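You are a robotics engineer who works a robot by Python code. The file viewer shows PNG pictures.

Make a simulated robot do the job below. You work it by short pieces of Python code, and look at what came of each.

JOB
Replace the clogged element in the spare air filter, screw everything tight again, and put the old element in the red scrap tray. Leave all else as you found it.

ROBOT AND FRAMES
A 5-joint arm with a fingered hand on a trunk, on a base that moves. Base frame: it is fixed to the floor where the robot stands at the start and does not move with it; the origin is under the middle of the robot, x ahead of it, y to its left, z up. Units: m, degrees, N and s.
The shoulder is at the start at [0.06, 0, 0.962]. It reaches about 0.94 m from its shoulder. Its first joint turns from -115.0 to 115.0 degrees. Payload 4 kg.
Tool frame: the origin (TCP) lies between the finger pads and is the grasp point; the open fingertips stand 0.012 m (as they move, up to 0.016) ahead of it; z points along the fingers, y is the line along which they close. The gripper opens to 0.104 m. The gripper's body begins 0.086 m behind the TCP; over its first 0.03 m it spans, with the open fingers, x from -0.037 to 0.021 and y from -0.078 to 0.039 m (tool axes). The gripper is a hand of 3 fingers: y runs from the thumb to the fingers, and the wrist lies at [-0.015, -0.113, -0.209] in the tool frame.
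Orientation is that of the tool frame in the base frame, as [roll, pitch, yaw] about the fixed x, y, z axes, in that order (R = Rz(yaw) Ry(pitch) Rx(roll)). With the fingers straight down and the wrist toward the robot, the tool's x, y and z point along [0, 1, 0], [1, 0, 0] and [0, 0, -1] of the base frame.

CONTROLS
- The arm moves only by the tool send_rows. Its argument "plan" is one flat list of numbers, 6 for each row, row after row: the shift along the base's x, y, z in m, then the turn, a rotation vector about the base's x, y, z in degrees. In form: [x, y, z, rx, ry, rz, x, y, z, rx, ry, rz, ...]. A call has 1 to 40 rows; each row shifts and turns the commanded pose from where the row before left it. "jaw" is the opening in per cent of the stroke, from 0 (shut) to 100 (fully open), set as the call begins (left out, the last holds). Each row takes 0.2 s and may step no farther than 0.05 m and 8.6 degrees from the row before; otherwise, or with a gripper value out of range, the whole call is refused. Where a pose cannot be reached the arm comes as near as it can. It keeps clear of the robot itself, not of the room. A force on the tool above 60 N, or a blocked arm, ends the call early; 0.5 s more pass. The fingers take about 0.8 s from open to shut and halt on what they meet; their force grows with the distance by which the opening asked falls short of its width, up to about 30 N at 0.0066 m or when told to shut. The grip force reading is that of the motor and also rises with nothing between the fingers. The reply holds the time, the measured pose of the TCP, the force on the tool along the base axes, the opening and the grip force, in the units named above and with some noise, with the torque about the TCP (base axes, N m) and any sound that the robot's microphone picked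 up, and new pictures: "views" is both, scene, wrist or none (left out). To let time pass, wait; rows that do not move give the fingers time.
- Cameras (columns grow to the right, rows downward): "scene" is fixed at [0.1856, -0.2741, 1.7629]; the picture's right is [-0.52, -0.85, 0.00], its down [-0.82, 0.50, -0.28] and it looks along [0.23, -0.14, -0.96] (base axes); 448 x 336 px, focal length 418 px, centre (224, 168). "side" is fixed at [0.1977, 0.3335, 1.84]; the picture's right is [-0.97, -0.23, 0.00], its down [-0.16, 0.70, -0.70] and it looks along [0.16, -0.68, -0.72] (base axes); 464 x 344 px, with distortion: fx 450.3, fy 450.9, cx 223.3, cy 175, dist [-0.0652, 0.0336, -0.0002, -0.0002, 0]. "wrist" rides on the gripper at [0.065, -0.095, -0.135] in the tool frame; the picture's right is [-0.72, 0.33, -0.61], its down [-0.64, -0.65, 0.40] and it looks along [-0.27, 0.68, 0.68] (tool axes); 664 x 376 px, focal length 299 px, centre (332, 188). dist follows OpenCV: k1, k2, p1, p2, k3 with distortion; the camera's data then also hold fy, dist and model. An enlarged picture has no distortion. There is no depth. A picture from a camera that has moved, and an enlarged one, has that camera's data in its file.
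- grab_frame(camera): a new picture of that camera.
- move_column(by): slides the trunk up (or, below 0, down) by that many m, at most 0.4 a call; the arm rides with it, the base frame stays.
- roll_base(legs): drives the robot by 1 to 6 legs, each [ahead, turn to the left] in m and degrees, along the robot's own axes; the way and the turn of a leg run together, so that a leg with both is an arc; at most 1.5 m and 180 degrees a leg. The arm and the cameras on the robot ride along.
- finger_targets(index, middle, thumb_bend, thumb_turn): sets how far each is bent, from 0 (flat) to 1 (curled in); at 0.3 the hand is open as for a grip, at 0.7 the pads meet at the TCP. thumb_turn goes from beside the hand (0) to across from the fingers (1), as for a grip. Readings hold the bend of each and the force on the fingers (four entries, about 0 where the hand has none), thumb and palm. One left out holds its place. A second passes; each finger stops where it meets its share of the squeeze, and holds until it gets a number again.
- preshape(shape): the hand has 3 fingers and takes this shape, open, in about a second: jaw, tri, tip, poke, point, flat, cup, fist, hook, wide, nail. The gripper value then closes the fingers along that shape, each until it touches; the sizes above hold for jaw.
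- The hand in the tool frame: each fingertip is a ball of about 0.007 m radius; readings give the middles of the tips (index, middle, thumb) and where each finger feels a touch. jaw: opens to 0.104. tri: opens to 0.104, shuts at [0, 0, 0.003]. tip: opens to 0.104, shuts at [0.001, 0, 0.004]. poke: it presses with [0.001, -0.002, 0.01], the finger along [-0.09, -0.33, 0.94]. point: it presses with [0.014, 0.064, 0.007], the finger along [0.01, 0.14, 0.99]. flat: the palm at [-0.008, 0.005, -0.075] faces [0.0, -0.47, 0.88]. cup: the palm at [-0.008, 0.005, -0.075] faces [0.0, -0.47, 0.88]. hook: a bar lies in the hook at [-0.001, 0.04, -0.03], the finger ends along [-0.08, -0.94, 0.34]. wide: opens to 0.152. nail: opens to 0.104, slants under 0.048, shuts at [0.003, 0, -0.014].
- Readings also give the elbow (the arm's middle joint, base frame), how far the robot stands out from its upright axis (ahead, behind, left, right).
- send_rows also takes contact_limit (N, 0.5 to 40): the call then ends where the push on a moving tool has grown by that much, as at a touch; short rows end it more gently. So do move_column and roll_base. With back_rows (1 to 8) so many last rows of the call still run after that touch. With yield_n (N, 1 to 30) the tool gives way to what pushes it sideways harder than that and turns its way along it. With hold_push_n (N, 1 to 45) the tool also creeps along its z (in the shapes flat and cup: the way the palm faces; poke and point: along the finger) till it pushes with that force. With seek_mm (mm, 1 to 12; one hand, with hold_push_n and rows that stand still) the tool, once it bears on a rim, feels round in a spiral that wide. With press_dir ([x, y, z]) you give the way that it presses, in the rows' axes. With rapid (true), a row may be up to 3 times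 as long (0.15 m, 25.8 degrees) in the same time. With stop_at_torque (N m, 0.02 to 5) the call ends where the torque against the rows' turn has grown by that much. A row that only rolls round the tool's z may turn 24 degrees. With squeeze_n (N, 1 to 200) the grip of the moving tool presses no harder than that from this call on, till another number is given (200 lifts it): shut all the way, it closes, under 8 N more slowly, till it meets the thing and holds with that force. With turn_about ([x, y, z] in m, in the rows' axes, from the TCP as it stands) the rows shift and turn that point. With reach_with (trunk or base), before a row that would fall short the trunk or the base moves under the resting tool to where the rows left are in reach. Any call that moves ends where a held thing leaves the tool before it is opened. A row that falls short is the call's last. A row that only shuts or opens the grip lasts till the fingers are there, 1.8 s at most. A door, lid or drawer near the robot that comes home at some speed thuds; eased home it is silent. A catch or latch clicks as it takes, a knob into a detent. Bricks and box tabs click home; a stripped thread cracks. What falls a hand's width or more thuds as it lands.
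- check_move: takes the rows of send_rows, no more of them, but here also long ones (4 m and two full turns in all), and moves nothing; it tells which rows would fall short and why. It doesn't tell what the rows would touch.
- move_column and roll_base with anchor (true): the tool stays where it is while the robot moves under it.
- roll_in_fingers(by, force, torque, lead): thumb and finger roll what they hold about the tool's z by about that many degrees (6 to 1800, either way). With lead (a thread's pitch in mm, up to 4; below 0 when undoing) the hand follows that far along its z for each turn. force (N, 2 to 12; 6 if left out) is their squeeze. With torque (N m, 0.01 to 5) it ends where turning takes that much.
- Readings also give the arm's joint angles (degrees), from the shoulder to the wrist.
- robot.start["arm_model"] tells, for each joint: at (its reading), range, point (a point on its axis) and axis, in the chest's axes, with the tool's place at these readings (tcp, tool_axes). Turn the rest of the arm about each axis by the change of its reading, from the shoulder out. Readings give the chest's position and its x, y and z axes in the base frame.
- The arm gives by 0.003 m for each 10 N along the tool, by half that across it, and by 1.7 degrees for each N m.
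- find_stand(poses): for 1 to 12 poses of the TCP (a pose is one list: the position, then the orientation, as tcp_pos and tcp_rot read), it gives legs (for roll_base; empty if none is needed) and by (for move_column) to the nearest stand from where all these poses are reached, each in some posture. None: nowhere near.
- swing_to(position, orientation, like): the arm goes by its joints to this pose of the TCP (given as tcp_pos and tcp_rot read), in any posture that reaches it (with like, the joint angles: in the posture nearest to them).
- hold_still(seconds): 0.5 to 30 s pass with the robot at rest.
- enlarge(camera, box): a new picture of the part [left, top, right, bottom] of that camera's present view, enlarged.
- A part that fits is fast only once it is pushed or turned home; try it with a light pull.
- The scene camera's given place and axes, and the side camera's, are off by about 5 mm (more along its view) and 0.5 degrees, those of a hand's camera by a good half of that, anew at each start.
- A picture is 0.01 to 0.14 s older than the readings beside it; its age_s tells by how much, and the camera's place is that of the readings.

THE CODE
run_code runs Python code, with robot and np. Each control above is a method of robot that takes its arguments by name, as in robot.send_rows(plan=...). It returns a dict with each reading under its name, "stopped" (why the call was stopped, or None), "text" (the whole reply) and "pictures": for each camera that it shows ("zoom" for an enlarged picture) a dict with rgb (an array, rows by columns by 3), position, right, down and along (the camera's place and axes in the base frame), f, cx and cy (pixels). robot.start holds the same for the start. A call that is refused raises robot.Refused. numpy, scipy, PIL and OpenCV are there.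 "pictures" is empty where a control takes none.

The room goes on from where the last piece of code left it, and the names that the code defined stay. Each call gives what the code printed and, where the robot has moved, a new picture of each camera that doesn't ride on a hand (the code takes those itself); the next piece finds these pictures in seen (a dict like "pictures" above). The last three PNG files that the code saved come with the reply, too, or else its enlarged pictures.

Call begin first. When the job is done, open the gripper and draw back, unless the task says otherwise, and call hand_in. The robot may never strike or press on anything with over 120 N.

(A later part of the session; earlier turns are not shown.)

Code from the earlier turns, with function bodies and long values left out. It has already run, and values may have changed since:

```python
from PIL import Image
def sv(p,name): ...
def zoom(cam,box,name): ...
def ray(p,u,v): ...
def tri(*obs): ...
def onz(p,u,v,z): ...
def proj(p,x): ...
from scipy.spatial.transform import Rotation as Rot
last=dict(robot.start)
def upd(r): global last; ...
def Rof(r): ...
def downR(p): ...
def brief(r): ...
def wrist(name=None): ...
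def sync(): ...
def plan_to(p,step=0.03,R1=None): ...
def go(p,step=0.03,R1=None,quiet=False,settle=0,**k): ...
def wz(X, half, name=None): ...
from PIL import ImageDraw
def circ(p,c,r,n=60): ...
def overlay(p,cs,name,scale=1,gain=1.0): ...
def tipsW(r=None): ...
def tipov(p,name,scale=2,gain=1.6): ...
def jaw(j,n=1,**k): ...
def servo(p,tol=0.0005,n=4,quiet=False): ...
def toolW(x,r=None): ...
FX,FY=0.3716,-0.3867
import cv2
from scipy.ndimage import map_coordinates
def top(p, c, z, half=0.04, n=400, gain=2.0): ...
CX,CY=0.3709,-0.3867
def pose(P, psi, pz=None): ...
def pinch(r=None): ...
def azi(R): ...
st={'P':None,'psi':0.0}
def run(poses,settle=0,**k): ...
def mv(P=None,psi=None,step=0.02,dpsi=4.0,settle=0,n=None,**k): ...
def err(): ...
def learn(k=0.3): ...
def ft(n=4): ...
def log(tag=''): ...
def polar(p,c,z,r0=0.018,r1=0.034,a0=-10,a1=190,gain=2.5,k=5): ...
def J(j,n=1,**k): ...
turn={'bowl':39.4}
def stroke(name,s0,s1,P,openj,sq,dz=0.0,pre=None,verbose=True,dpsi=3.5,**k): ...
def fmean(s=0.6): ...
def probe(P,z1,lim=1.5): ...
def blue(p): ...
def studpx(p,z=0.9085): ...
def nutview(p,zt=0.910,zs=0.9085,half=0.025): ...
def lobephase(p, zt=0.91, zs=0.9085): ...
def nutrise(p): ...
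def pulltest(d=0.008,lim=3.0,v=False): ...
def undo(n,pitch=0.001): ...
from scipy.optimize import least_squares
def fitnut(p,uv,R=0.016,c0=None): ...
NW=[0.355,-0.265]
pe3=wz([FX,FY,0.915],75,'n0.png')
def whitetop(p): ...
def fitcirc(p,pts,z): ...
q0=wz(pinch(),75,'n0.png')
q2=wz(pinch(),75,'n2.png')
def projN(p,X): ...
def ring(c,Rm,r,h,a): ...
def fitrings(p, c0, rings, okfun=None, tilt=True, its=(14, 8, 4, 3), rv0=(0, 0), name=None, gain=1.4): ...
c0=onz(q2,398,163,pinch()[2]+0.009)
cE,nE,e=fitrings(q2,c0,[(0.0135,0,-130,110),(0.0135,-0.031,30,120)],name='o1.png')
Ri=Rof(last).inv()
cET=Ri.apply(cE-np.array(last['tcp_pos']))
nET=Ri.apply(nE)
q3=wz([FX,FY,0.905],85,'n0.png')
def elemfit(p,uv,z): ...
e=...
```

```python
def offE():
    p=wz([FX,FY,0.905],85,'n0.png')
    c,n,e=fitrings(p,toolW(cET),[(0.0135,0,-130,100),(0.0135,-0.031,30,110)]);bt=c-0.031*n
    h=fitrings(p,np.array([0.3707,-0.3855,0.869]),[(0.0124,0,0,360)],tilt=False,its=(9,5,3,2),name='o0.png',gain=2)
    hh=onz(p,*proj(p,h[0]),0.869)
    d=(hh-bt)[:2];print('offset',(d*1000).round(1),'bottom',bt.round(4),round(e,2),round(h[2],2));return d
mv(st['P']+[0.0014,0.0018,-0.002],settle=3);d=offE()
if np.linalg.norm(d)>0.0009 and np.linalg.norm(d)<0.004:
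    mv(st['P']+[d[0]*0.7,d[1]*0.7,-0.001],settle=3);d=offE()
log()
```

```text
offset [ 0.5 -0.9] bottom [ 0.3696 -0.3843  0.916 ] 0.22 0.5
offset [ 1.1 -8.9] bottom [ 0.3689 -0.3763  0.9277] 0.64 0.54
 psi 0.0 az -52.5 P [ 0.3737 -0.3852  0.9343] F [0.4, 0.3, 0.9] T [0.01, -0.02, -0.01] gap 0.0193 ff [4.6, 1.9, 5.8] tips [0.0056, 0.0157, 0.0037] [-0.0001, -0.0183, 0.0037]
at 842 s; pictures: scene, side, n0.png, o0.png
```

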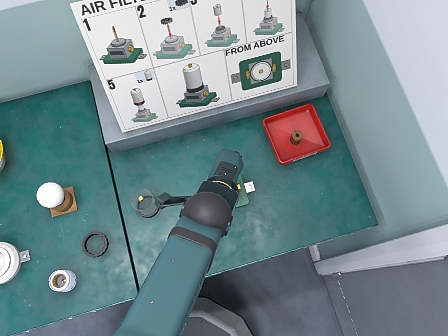

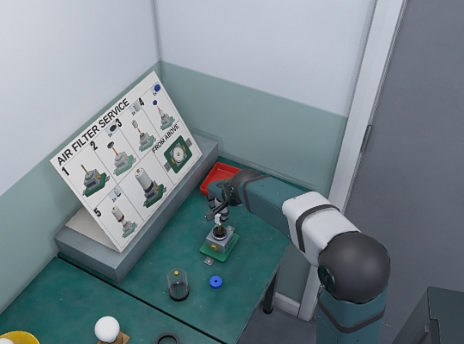

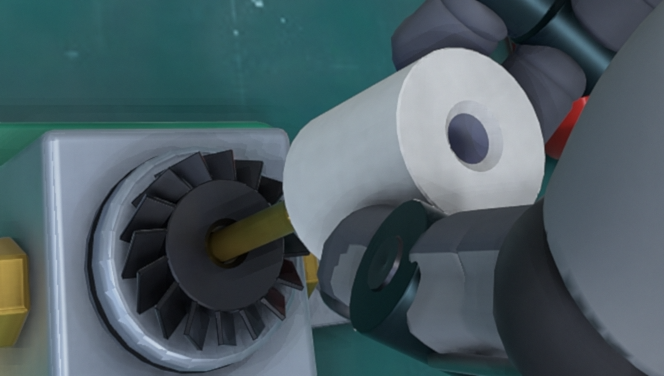

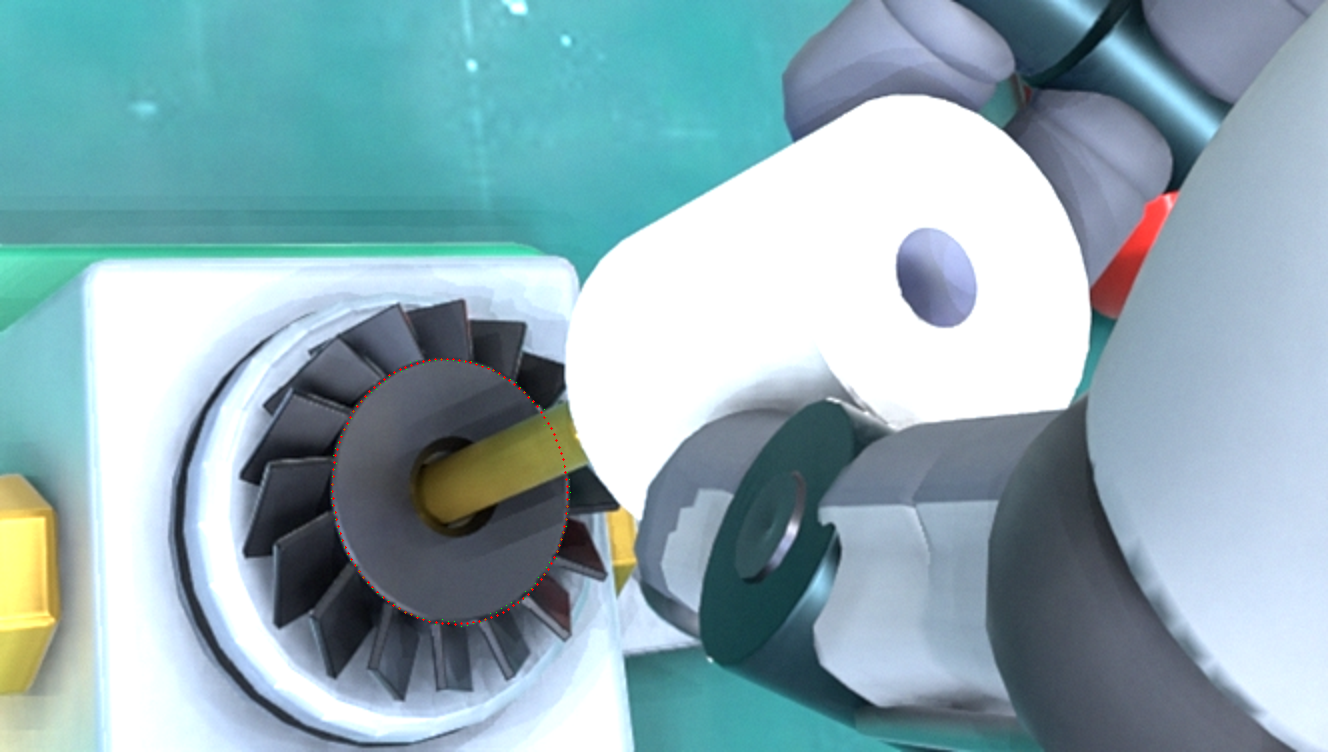

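```python
p=wz([FX,FY,0.905],85,'n0.png')
c,n,e=elemfit(p,(473,136),0.946);bt=c-0.031*n;hh=onz(p,225.5,246,0.869);print((hh-bt).round(4),n.round(3),e)
if np.linalg.norm((hh-bt)[:2])<0.002:
    r=mv(st['P']+[0,0,-0.018],step=0.001,contact_limit=2);log()
    p=wz([FX,FY,0.90],85,'n1.png')
```

```text
[ 0.0004 -0.0005 -0.0455] [ 0.016 -0.003  1.   ] 0.246893527753216
 psi 0.0 az -52.5 P [ 0.3743 -0.3832  0.9181] F [0.1, 0.4, 0.9] T [0.0, 0.01, 0.0] gap 0.0199 ff [4.5, 2.3, 5.9] tips [0.0056, 0.0157, 0.0037] [-0.0001, -0.0183, 0.0037]
at 846 s; pictures: scene, side, n0.png, n1.png
```

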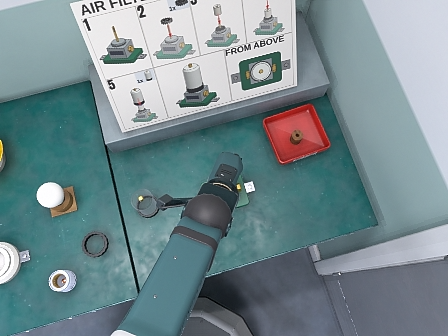

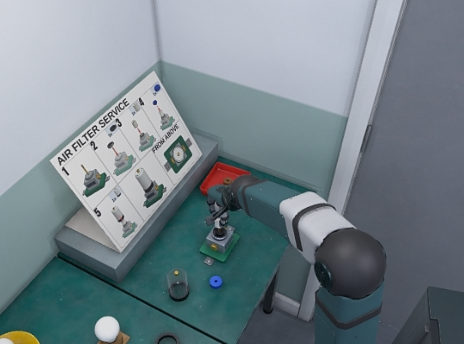

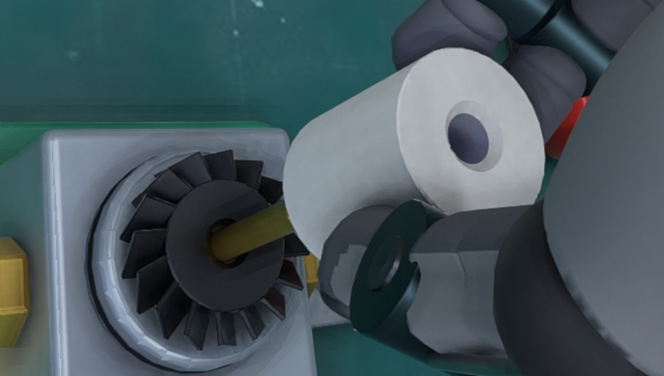

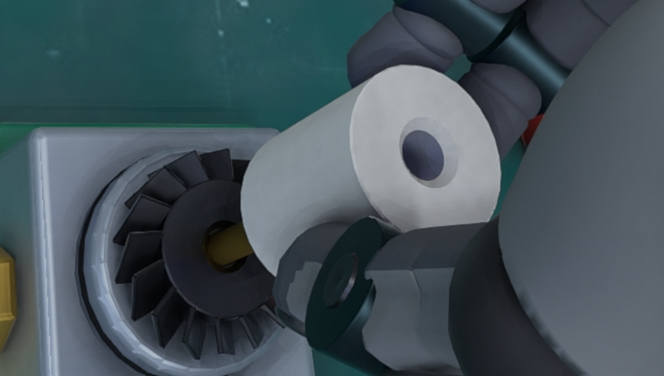

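```python
r=mv([st['P'][0]-0.0005,st['P'][1]-0.0008,0.884],step=0.0012,contact_limit=3);log();print(fmean())
p=wz([FX,FY,0.89],75,'n1.png')
```

```text
psi 0.0 az -52.5 P [ 0.3731 -0.3847  0.8864] F [-0.3, 1.1, 1.4] T [0.0, 0.01, 0.02] gap 0.02 ff [5.0, 2.3, 6.6] tips [0.0056, 0.0157, 0.0037] [-0.0001, -0.0183, 0.0037] STOP stopped in row 28: the force on the tool changed by as much as was asked; the commanded pose now lies on the row's line, as far along as the tool got 
[-0.15  0.4   1.21]
at 853 s; pictures: scene, side, n1.png
```

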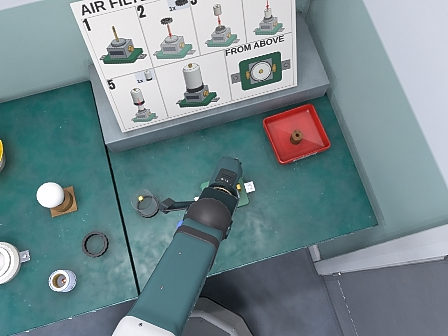

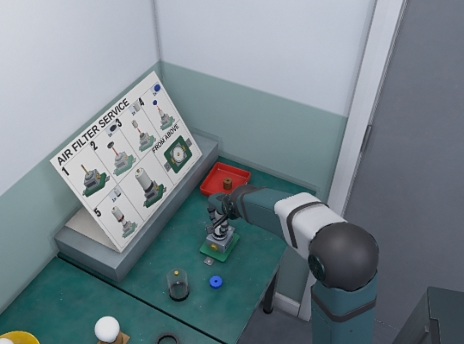

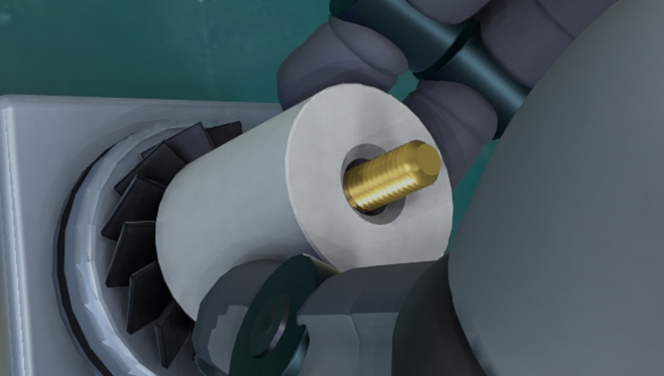

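```python
J(45,3);log()
mv(st['P']+[0,0,0.045],step=0.008,settle=2)
pw=wz([FX,FY,0.89],75,'n0.png')
mv([FX,FY,0.96]);J(50,1);mv(NW+[0.96],step=0.02);mv(NW+[0.845],step=0.015,settle=3);learn();log()
pnut=wz(NW+[0.81],75,'n2.png')
```

```text
psi 0.0 az -52.5 P [ 0.3731 -0.3847  0.886 ] F [0.5, 0.1, 0.3] T [0.03, -0.01, 0.01] gap 0.046 ff [0.0, 0.0, 0.0] tips [0.0062, 0.0315, 0.0045] [-0.0012, -0.033, 0.0032]  
 psi 0.0 az -44.1 P [ 0.3553 -0.2646  0.8432] F [-0.1, -0.6, -0.1] T [0.0, 0.0, 0.01] gap 0.0514 ff [0.0, 0.0, 0.0] tips [0.0065, 0.0321, 0.0044] [0.0002, -0.0344, 0.0022]
at 862 s; pictures: scene, side, n0.png, n2.png
```

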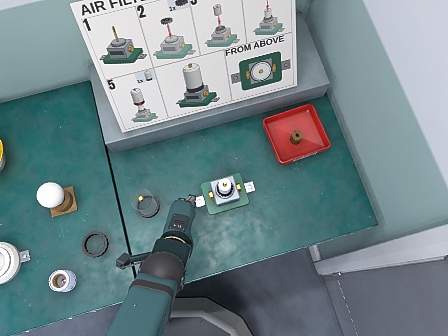

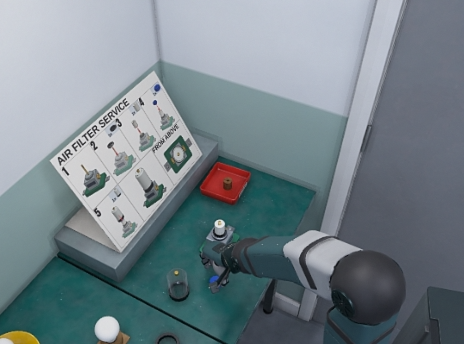

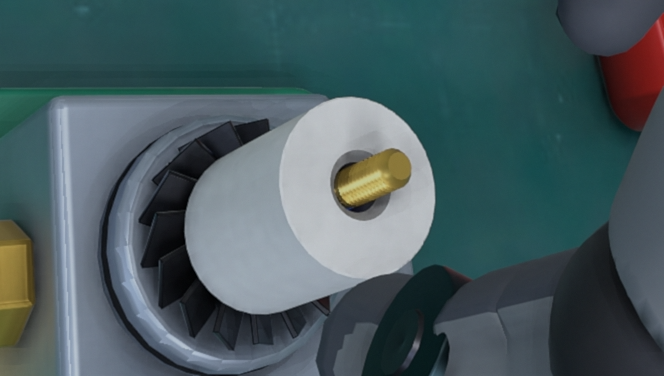

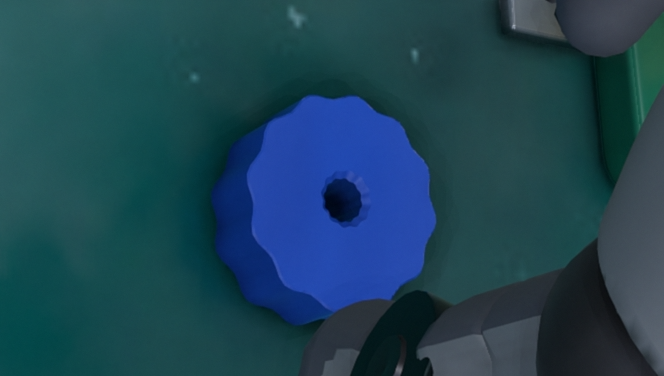

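```python
NR,NA,NH=0.0155,0.00052,0.012
def fitlobed(p,c0,arcs,R0=NR,A=NA,nl=12,tilt=True,its=(10,6,4,3),name=None,gain=1.5,ph0=None):
    img=cv2.GaussianBlur(np.asarray(p['rgb']).astype(np.float32),(0,0),1.0)
    def pts(x,da=0):
        Rm=Rot.from_rotvec([x[4],x[5],0]);out=[]
        for h,a0,a1 in arcs:
            a=np.radians(np.arange(a0,a1,2.0)+da);r=R0+A*np.cos(nl*(a-np.radians(x[3])))
            out.append(projN(p,ring(x[:3],Rm,r,h,a)))
        return np.vstack(out)
    best=None
    for ph in ([ph0] if ph0 is not None else np.arange(0,360/nl,360/nl/3)):
        x=np.r_[c0,ph,0,0]
        for j,w in enumerate(its):
            U=pts(x);T=pts(x,0.5)-U;T/=np.linalg.norm(T,axis=1)[:,None];Nn=np.stack([T[:,1],-T[:,0]],1)
            s=np.arange(-w,w+.01,0.25);S=U[:,None,:]+s[None,:,None]*Nn[:,None,:]
            pr=np.stack([map_coordinates(img[...,k],[S[...,1]-0.5,S[...,0]-0.5],order=1,mode='nearest') for k in range(3)],-1)
            g=np.linalg.norm(np.gradient(pr,axis=1),axis=2);Q=U+s[g.argmax(1)][:,None]*Nn
            ok=(g.max(1)>0.3)&(Q[:,0]>2)&(Q[:,0]<661)&(Q[:,1]>2)&(Q[:,1]<373)
            k=6 if (tilt and j>0) else 4
            res=lambda y:((pts(np.r_[y,x[len(y):]])-Q)*Nn).sum(1)[ok]
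            sol=least_squares(res,x[:k],loss='soft_l1',f_scale=0.5,x_scale=[.001,.001,.001,1,.01,.01][:k]);x=np.r_[sol.x,x[k:]]
        e=float(np.mean(abs(sol.fun)))
        if best is None or e<best[0]: best=(e,x,Q[ok])
    e,x,Q=best
    if name:
        im=Image.fromarray(np.clip(np.asarray(p['rgb']).astype(float)*gain,0,255).astype(np.uint8)).resize((1328,752),Image.BICUBIC);d=ImageDraw.Draw(im)
        for u,v in pts(x)*2: d.ellipse([u-1,v-1,u+1,v+1],fill='red')
        for u,v in Q*2: d.point([u,v],fill='lime')
        im.save(name)
    return x[:3],Rot.from_rotvec([x[4],x[5],0]).apply([0,0,1]),round(x[3]%(360/nl),1),round(e,2)
f=fitlobed(pnut,onz(pnut,346,200,0.812),[(0,-130,150),(-NH,40,150)],name='o0.png');print(f)
cn=onz(pnut,*proj(pnut,f[0]),0.812);print(cn)
```

```text
(array([ 0.35271956, -0.26484612,  0.81302487]), array([-0.00121076,  0.03188829,  0.99949071]), np.float64(7.9), 0.42)
[ 0.3529 -0.2655  0.812 ]
at 862 s; pictures: o0.png
```

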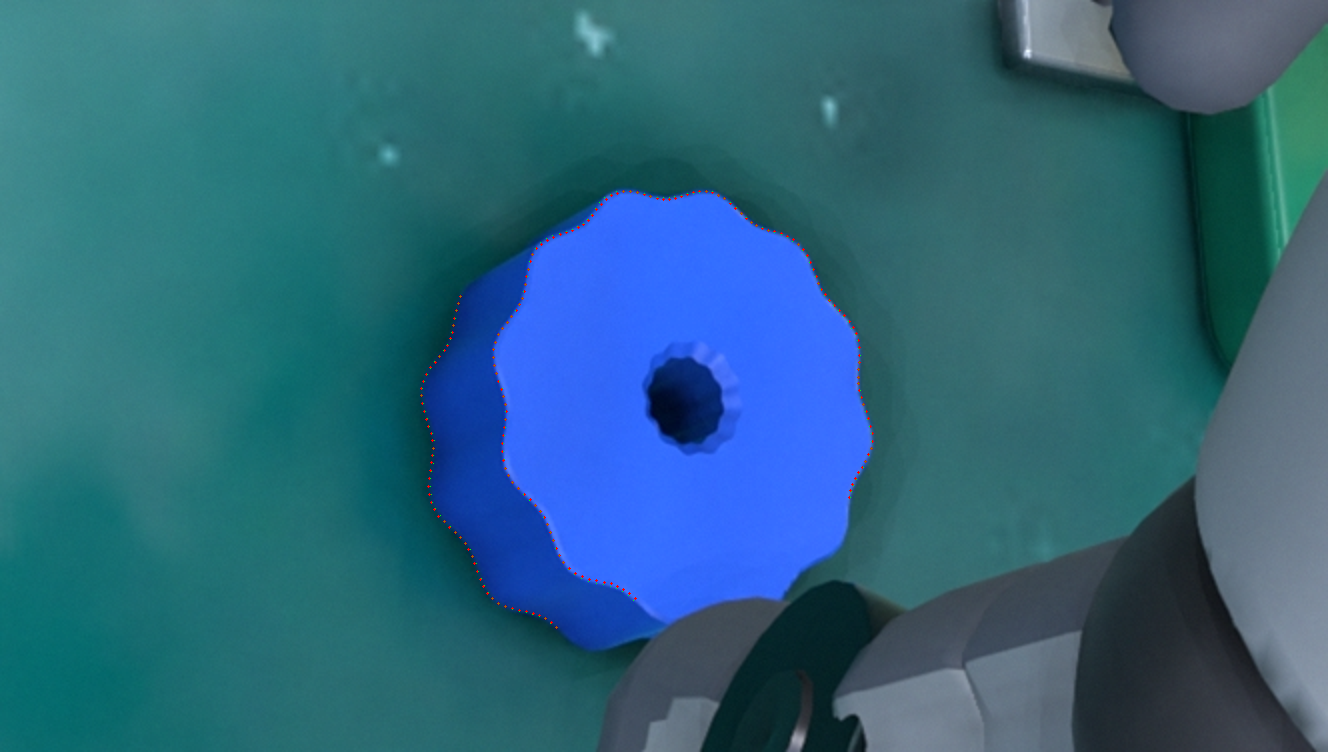

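```python
PG=[0.3534,-0.2641]
mv(PG+[0.84],settle=1);mv(PG+[0.82],step=0.004,settle=2);learn(0.5)
r=mv(PG+[0.803],step=0.001,contact_limit=1.5);log()
p=wz(pinch(),75,'n0.png')
f=fitlobed(p,np.array([0.3529,-0.2655,0.812]),[(0,-130,150),(-NH,40,130)]);print(f,Rof(last).inv().apply(f[0]-np.array(last['tcp_pos'])).round(4))
if f[3]<1.0:
    J(0,3,squeeze_n=6);log('grip');print(last['fingertips'],last.get('touch'))
    r=mv(st['P']+[0,0,0.03],step=0.004,settle=2);log()
    p=wz(pinch(),75,'n1.png')
    f=fitlobed(p,toolW([-0.001,0,0.0]),[(0,-130,110),(-NH,40,110)],name='o0.png');Ri=Rof(last).inv();cNT=Ri.apply(f[0]-np.array(last['tcp_pos']));nNT=Ri.apply(f[1]);print(f,cNT.round(4),nNT.round(3))
```

```text
psi 0.0 az -44.1 P [ 0.3527 -0.2657  0.8072] F [-0.2, -0.3, 0.4] T [-0.02, -0.01, -0.01] gap 0.0514 ff [0.0, 0.4, 0.1] tips [0.0065, 0.0321, 0.0044] [0.0002, -0.0344, 0.0022] STOP stopped in row 14: the force on the tool changed by as much as was asked; the commanded pose now lies on the row's line, as far along as the tool got 
(array([ 0.35270162, -0.26531391,  0.81122103]), array([-0.00220022,  0.03561106,  0.9993633 ]), np.float64(7.8), 0.58) [ 0.0003 -0.0003 -0.    ]
grip psi 0.0 az -44.3 P [ 0.3527 -0.2656  0.8077] F [-1.0, 0.5, 1.5] T [0.02, 0.01, 0.0] gap 0.0262 ff [1.7, 0.0, 2.5] tips [0.0062, 0.0197, 0.0042] [-0.0002, -0.0243, 0.0034]  
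[[0.0062, 0.0197, 0.0042], [-0.0105, 0.0189, 0.0044], [-0.0002, -0.0243, 0.0034]] [[0.0066, 0.0154, 0.0059], None, [0.0028, -0.023, 0.0079]]
 psi 0.0 az -44.7 P [ 0.3507 -0.2642  0.8382] F [-0.3, 0.1, 0.7] T [-0.03, 0.0, -0.02] gap 0.0221 ff [4.6, 1.4, 6.0] tips [0.0066, 0.0191, 0.0048] [-0.0003, -0.0227, 0.0046]  
(array([ 0.34930643, -0.26411301,  0.84268203]), array([0.04110914, 0.04847501, 0.99797806]), np.float64(8.9), 0.54) [-0.0009 -0.0011 -0.0005] [ 0.065 -0.003 -0.998]
at 871 s; pictures: scene, side, n0.png, n1.png, o0.png
```

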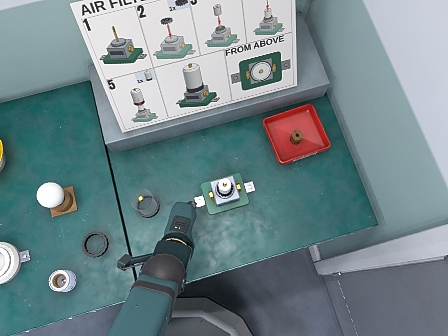

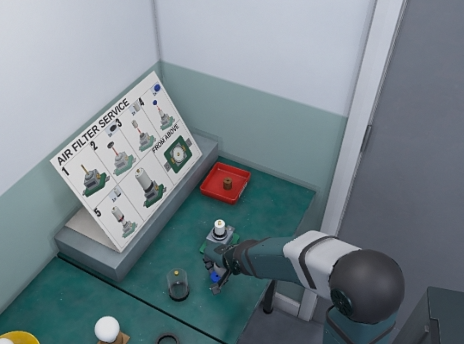

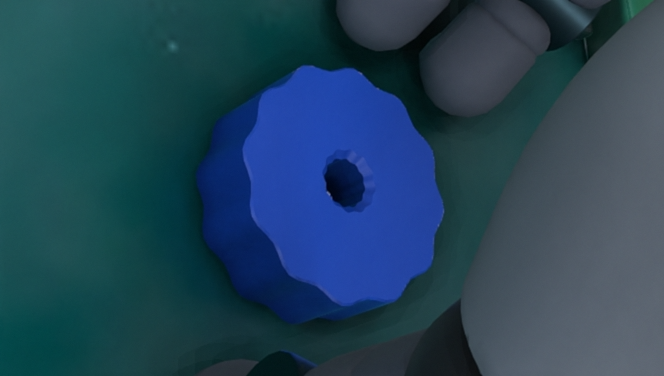

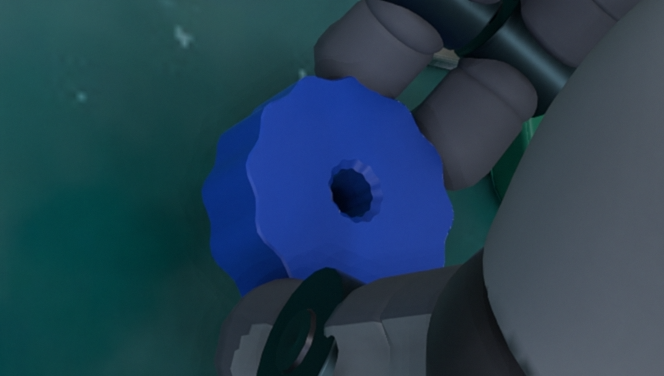

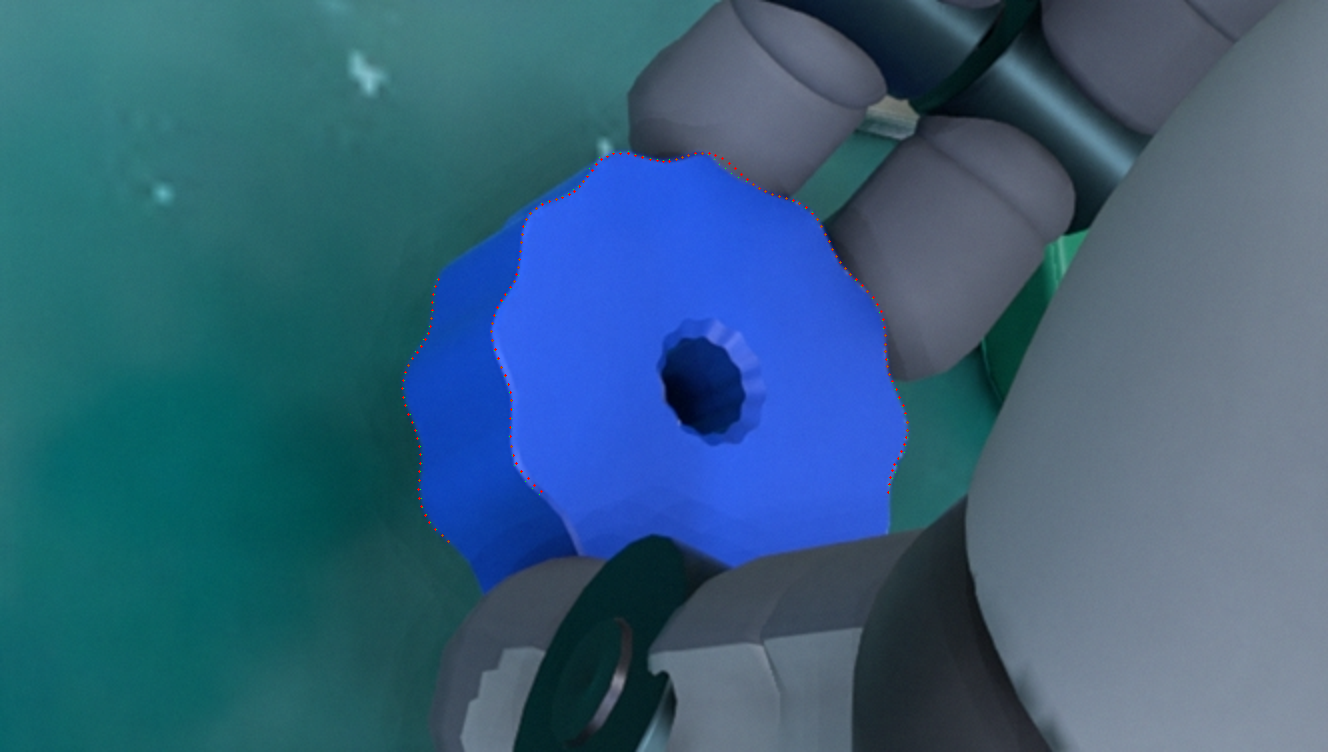

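```python
mv([0.352,-0.264,0.955],psi=-3);mv([0.3718,-0.3858,0.955],step=0.015);mv([0.3718,-0.3858,0.94],step=0.004,settle=3);learn();log()
pa=wz([FX,FY,0.915],80,'n0.png')
fn=fitlobed(pa,toolW(cNT),[(0,-130,110),(-NH,40,110)],name='o0.png');print(fn)
fe=fitrings(pa,np.array([0.3705,-0.3858,0.900]),[(0.0135,0,-40,200),(0.0135,-0.031,30,150)],tilt=False,name='o1.png');print(fe)
```

```text
psi -3 az -56.2 P [ 0.3709 -0.3852  0.9419] F [-0.1, 0.3, -0.2] T [0.0, -0.02, -0.01] gap 0.0235 ff [5.4, 1.3, 6.7] tips [0.0066, 0.0191, 0.0048] [-0.0007, -0.0231, 0.0031]  
(array([ 0.37043326, -0.38799267,  0.9409089 ]), array([0.05641469, 0.01403866, 0.99830872]), np.float64(12.6), 1.26)
(array([ 0.37080184, -0.38561065,  0.89622235]), array([0., 0., 1.]), 0.25132234289888034)
at 877 s; pictures: scene, side, n0.png, o0.png, o1.png
```

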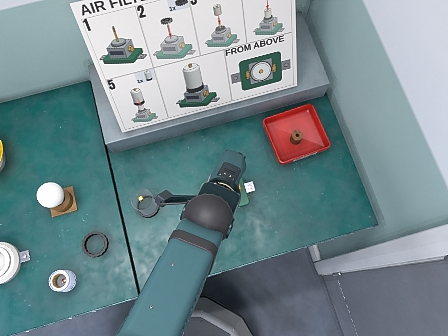

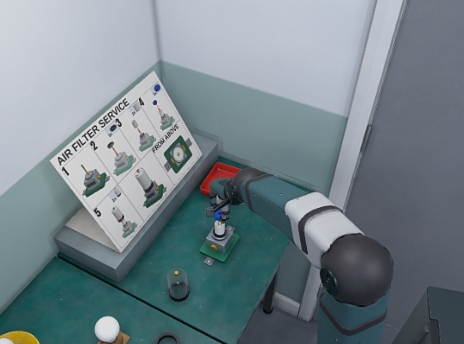

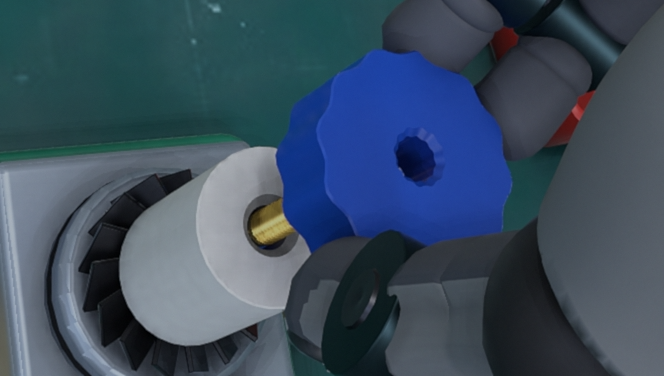

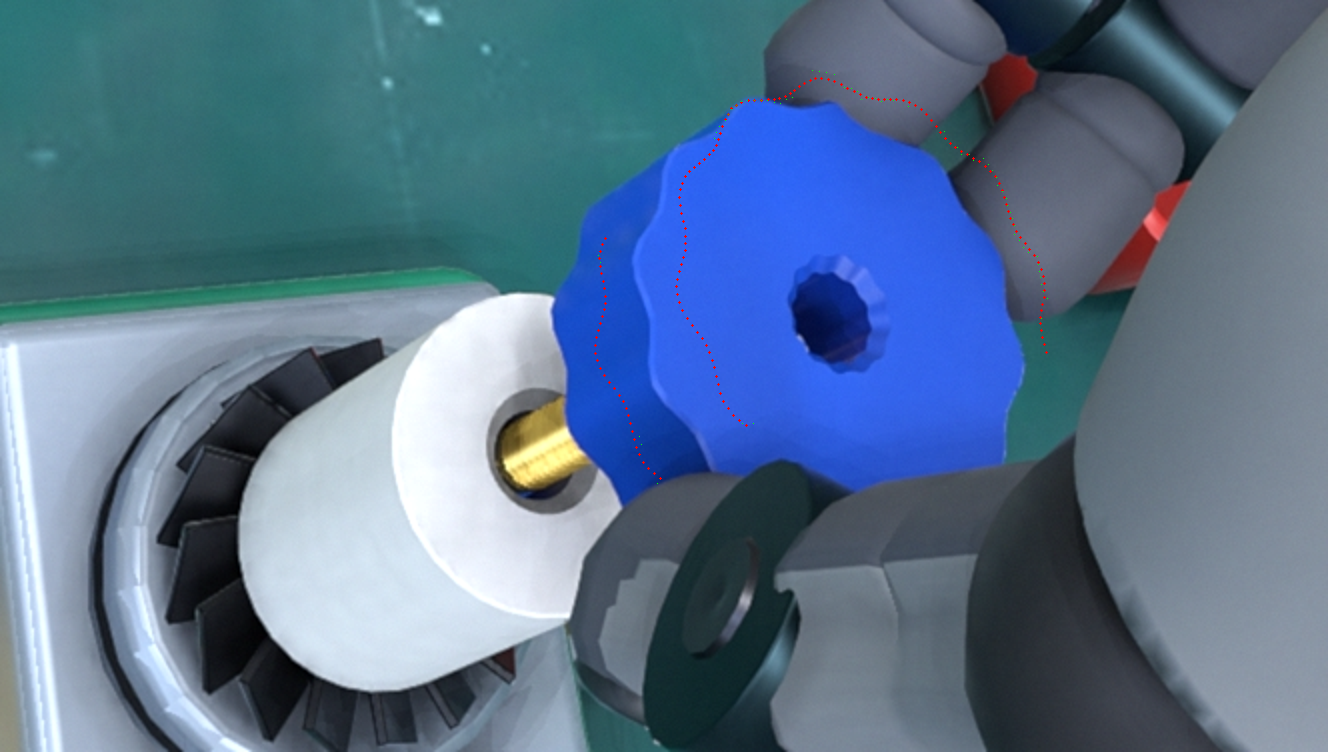

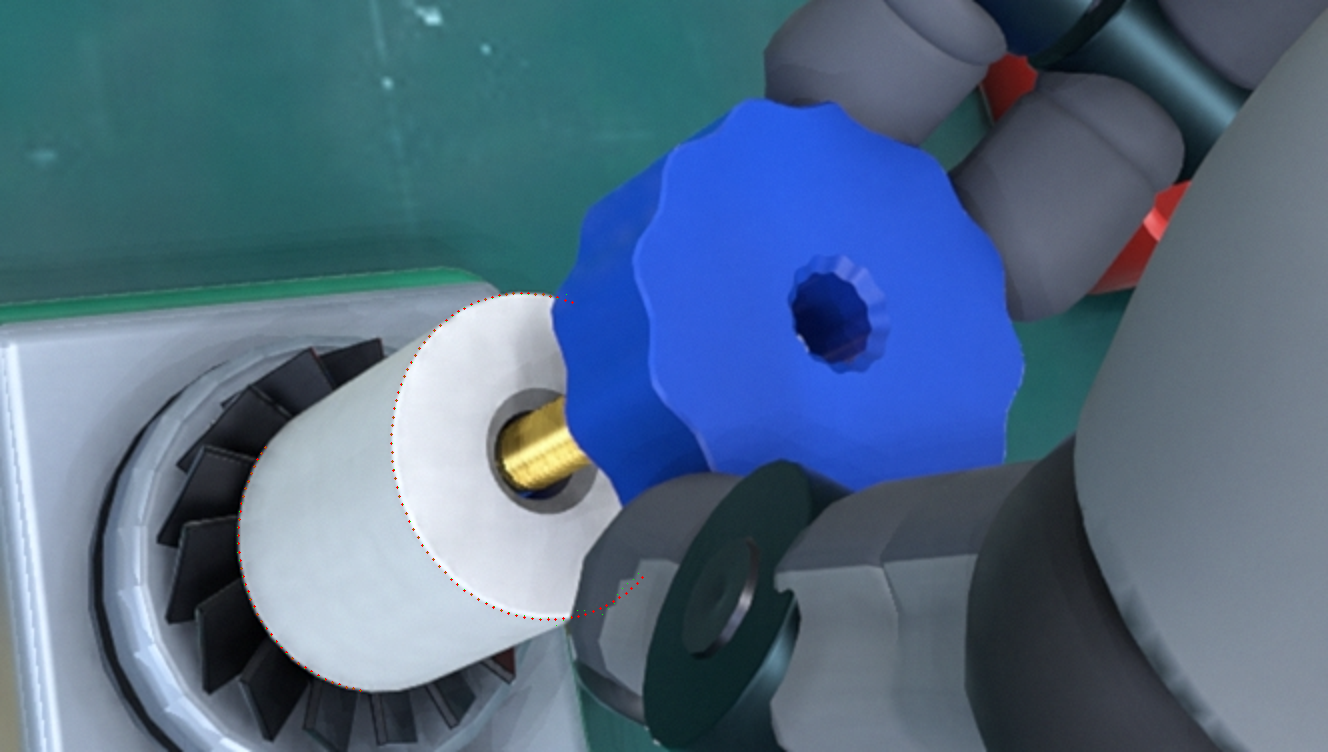

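```python
def camR(p): return np.stack([p['right'],p['down'],p['along']],1)
def tocam(p,X): return camR(p).T@(np.array(X)-p['position'])
def fromcam(p,x): return p['position']+camR(p)@x
cNC=tocam(p,f[0]);print(np.linalg.norm(cNC))
o,d=ray(pa,419,157)
fn=fitlobed(pa,o+d*np.linalg.norm(cNC),[(0,-130,110),(-NH,40,110)],name='o0.png');print(fn,tocam(pa,fn[0])-cNC);cNC=tocam(pa,fn[0])
# stud against the element, from the picture where both show
fw=fitrings(pw,onz(pw,360,186,0.899),[(0.0135,0,-180,170),(0.0135,-0.031,30,150)],tilt=False);print(fw)
o,d=ray(pw,399,164)
for dz in (0.0100,0.0105,0.011): print(dz,(onz(pw,399,164,fw[0][2]+dz)-fw[0]).round(4))
print('offset',((fe[0]-fn[0])*1000).round(1))
```

```text
0.1756699828027639
(array([ 0.3698117 , -0.38305372,  0.94223474]), array([0.02532017, 0.02720895, 0.99930904]), np.float64(25.7), 0.61) [-0.00013261 -0.00039664  0.00082956]
(array([ 0.37019535, -0.38539845,  0.89923086]), array([0., 0., 1.]), 0.24398638565053649)
0.01 [ 0.0006 -0.0008  0.01  ]
0.0105 [ 0.0006 -0.0004  0.0105]
0.011 [ 0.0006 -0.      0.011 ]
offset [  1.   -2.6 -46. ]
at 877 s; pictures: o0.png
```

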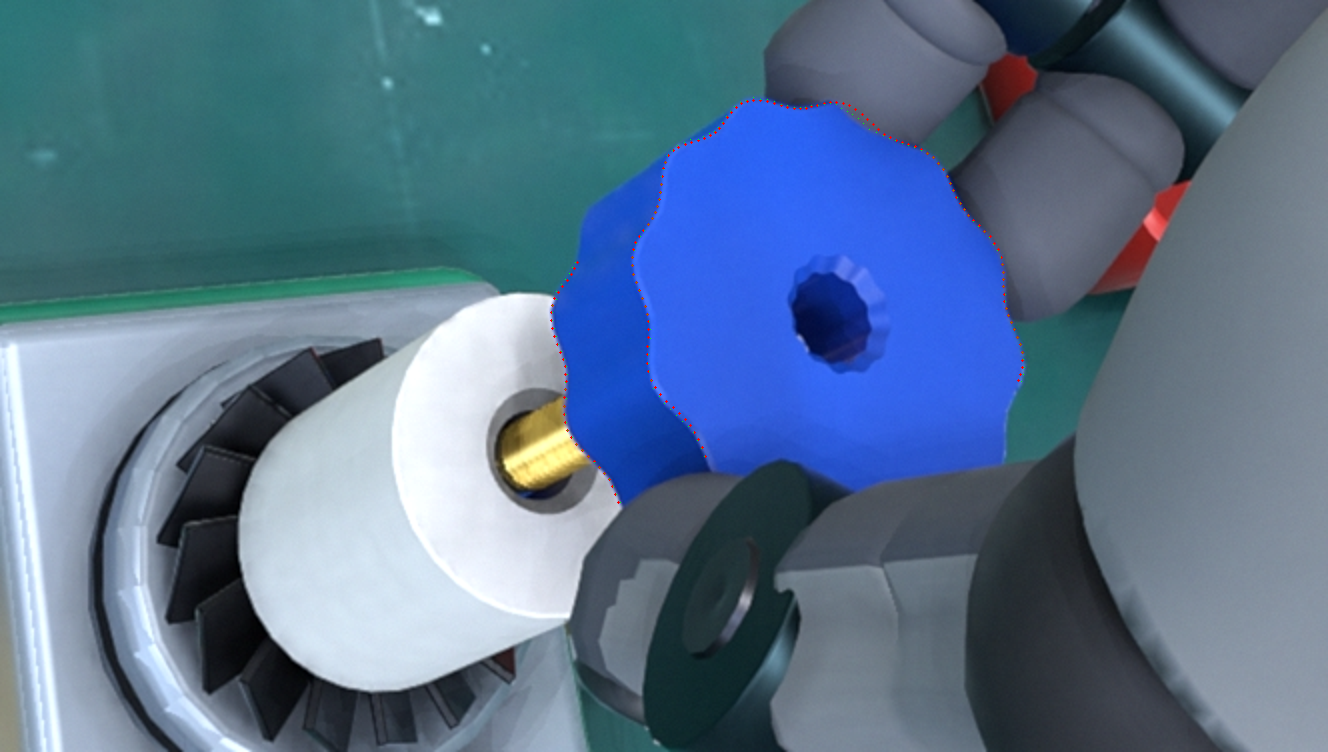

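```python
def offN():
    global cNC
    p=wz([FX,FY,0.912],80,'n0.png')
    fn=fitlobed(p,fromcam(p,cNC),[(0,-130,110),(-NH,40,110)],name='o0.png',ph0=25.7)
    fe=fitrings(p,np.array([0.3705,-0.3858,0.898]),[(0.0135,0,20,160),(0.0135,-0.031,30,150)],tilt=False,its=(20,10,5,3),name='o1.png')
    d=fe[0]+[0.0006,-0.0004,0.0105]-(fn[0]-[0,0,NH]);print('stud-nut',(d*1000).round(1),fn[1].round(3),fn[3],round(fe[2],2),fe[0].round(4));return d,max(fn[3],fe[2]*2)
mv(st['P']+[0.0013,-0.0024,-0.014],step=0.003,contact_limit=2,settle=3);upd(robot.hold_still(seconds=0.6));d,e=offN()
for k in range(3):
    if e<0.9 and 0.0007<np.linalg.norm(d[:2])<0.005:
        mv(st['P']+[d[0]*0.7,d[1]*0.7,-0.0005],settle=3);upd(robot.hold_still(seconds=0.6));d,e=offN()
log()
```

```text
stud-nut [-1.9  0.5 -9. ] [0.022 0.023 1.   ] 0.62 0.21 [ 0.3698 -0.3859  0.8975]
stud-nut [ 0.1  0.8 -5.3] [ 0.005 -0.002  1.   ] 0.68 0.55 [ 0.3704 -0.3839  0.9003]
 psi -3 az -56.2 P [ 0.3725 -0.3874  0.9246] F [0.1, -0.1, -0.7] T [0.01, 0.01, 0.05] gap 0.0229 ff [6.6, 1.2, 7.9] tips [0.0074, 0.0181, 0.0038] [-0.0007, -0.0231, 0.0029]
at 880 s; pictures: scene, side, n0.png, o0.png, o1.png
```

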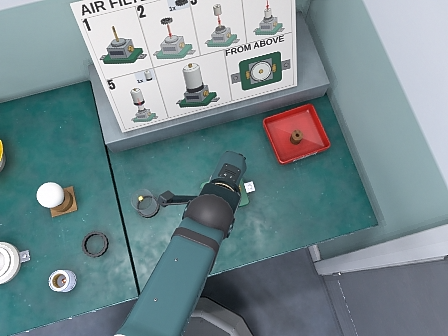

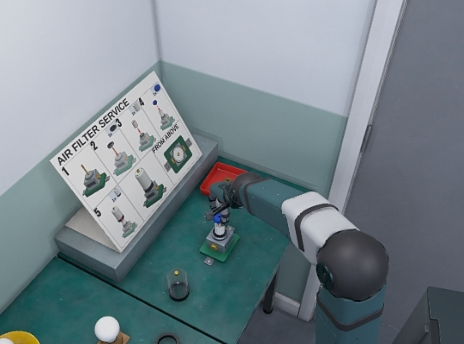

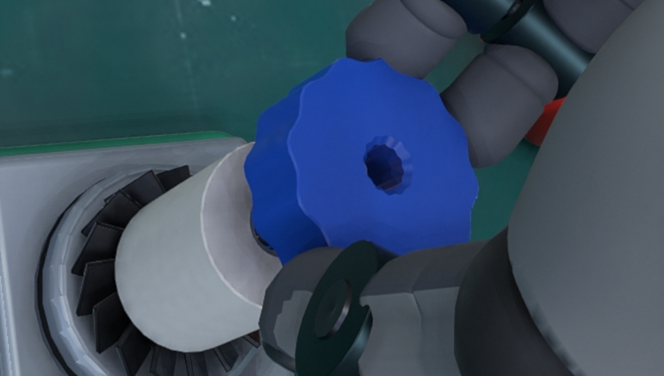

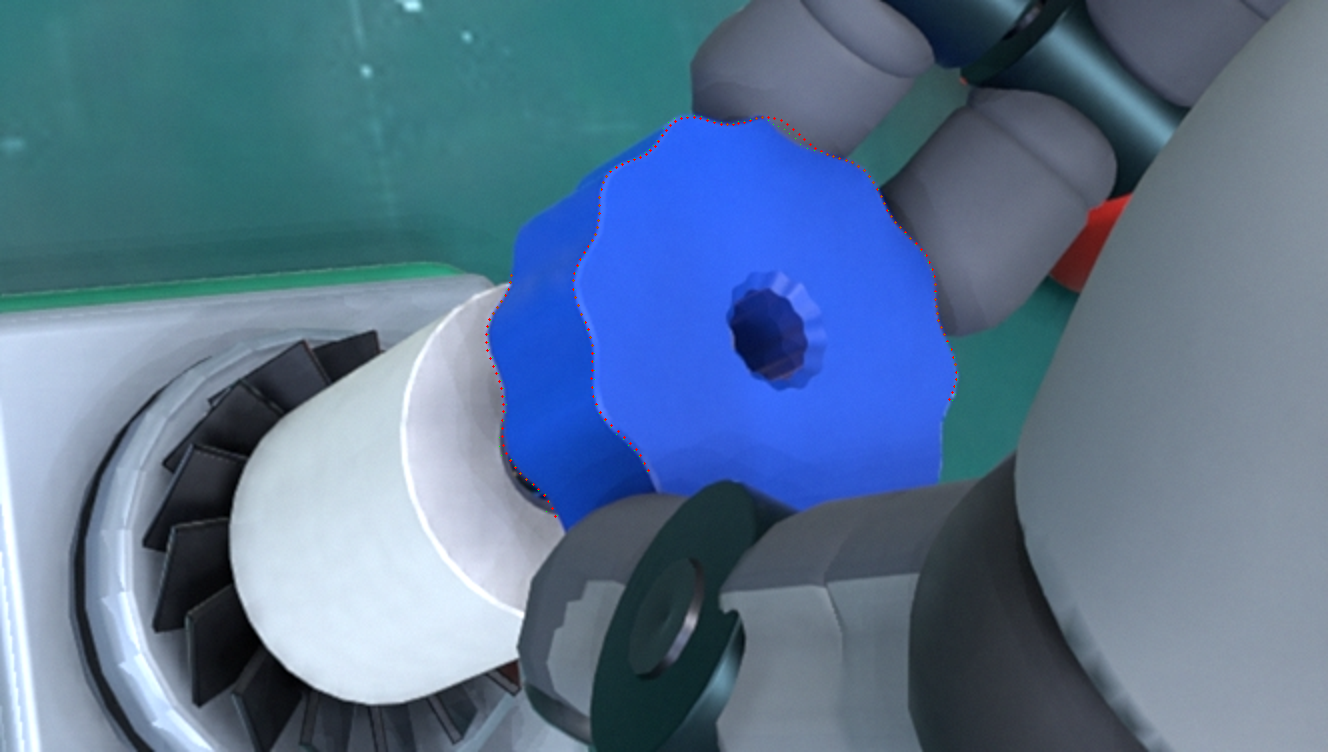

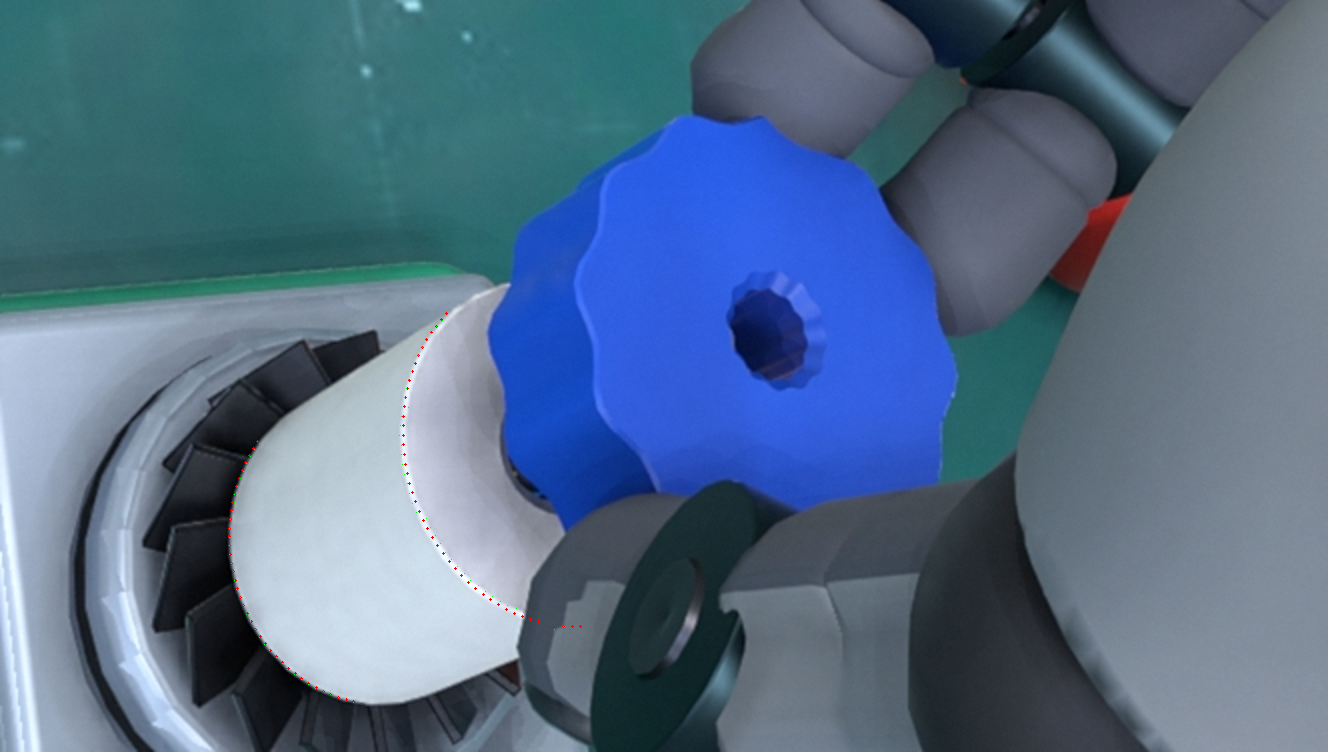

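```python
r=mv([st['P'][0],st['P'][1],0.905],step=0.001,contact_limit=2);log();print(fmean())
p=wz([FX,FY,0.90],75,'n0.png')
fn=fitlobed(p,fromcam(p,cNC),[(0,-130,110),(-NH,40,110)],ph0=25.7);print(fn)
```

```text
psi -3.0 az -56.2 P [ 0.3722 -0.3879  0.9087] F [0.7, 0.2, -1.5] T [-0.04, 0.0, -0.01] gap 0.0234 ff [6.1, 2.1, 7.5] tips [0.0067, 0.018, 0.0045] [-0.0007, -0.0231, 0.0029] STOP stopped in row 17: the force on the tool changed by as much as was asked; the commanded pose now lies on the row's line, as far along as the tool got 
[ 0.58  0.01 -1.57]
(array([ 0.37175892, -0.38588267,  0.91423376]), array([0.01951365, 0.03243924, 0.9992832 ]), np.float64(26.4), 0.7)
at 885 s; pictures: scene, side, n0.png
```

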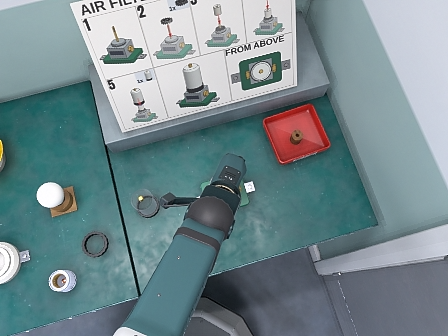

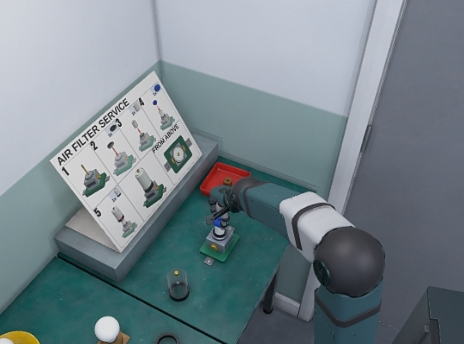

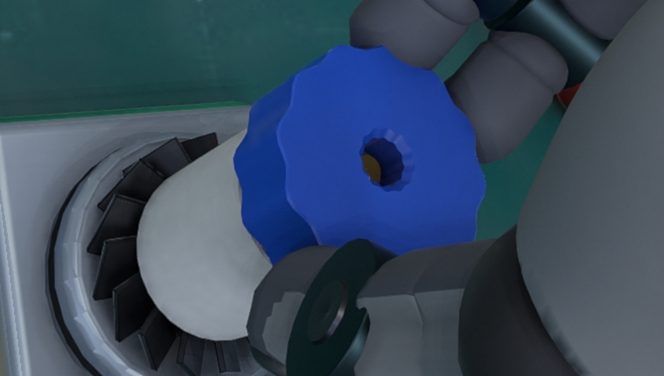

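```python
turn['nutON']=0
a0=azi(Rof(last))
r=mv(st['P']+[0,0,-0.001],psi=-9,dpsi=1.5,settle=2);log();print(ft(3))
turn['nutON']+=azi(Rof(last))-a0
p=wz([FX,FY,0.90],75,'n0.png')
fn=fitlobed(p,fromcam(p,cNC),[(0,-130,110),(-NH,40,110)]);print(fn)
fr=pulltest(0.005,2.5,v=True);log()
p=wz([FX,FY,0.90],75,'n1.png')
```

```text
psi -9 az -63.1 P [ 0.3714 -0.3886  0.9104] F [1.2, -0.5, 3.2] T [-0.02, 0.0, 0.0] gap 0.0235 ff [6.2, 2.8, 7.5] tips [0.0069, 0.0177, 0.0035] [-0.0007, -0.0231, 0.0029]  
(array([ 0.4, -0.6,  2.8]), array([-0.027,  0.013,  0.03 ]))
(array([ 0.37090509, -0.38656622,  0.91324494]), array([0.02146551, 0.0301567 , 0.99931467]), np.float64(18.8), 0.63)
   pull: dz -0.8 gap 0.0231 stopped 
 psi -9.0 az -62.9 P [ 0.3726 -0.3881  0.9096] F [1.8, -0.5, -0.2] T [-0.05, 0.03, -0.01] gap 0.0231 ff [5.6, 2.4, 6.9] tips [0.0058, 0.0191, 0.0045] [0.0015, -0.0233, 0.0035] STOP stopped in row 4: the force on the tool changed by as much as was asked; the commanded pose now lies on the row's line, as far along as the tool got
at 888 s; pictures: scene, side, n0.png, n1.png
```

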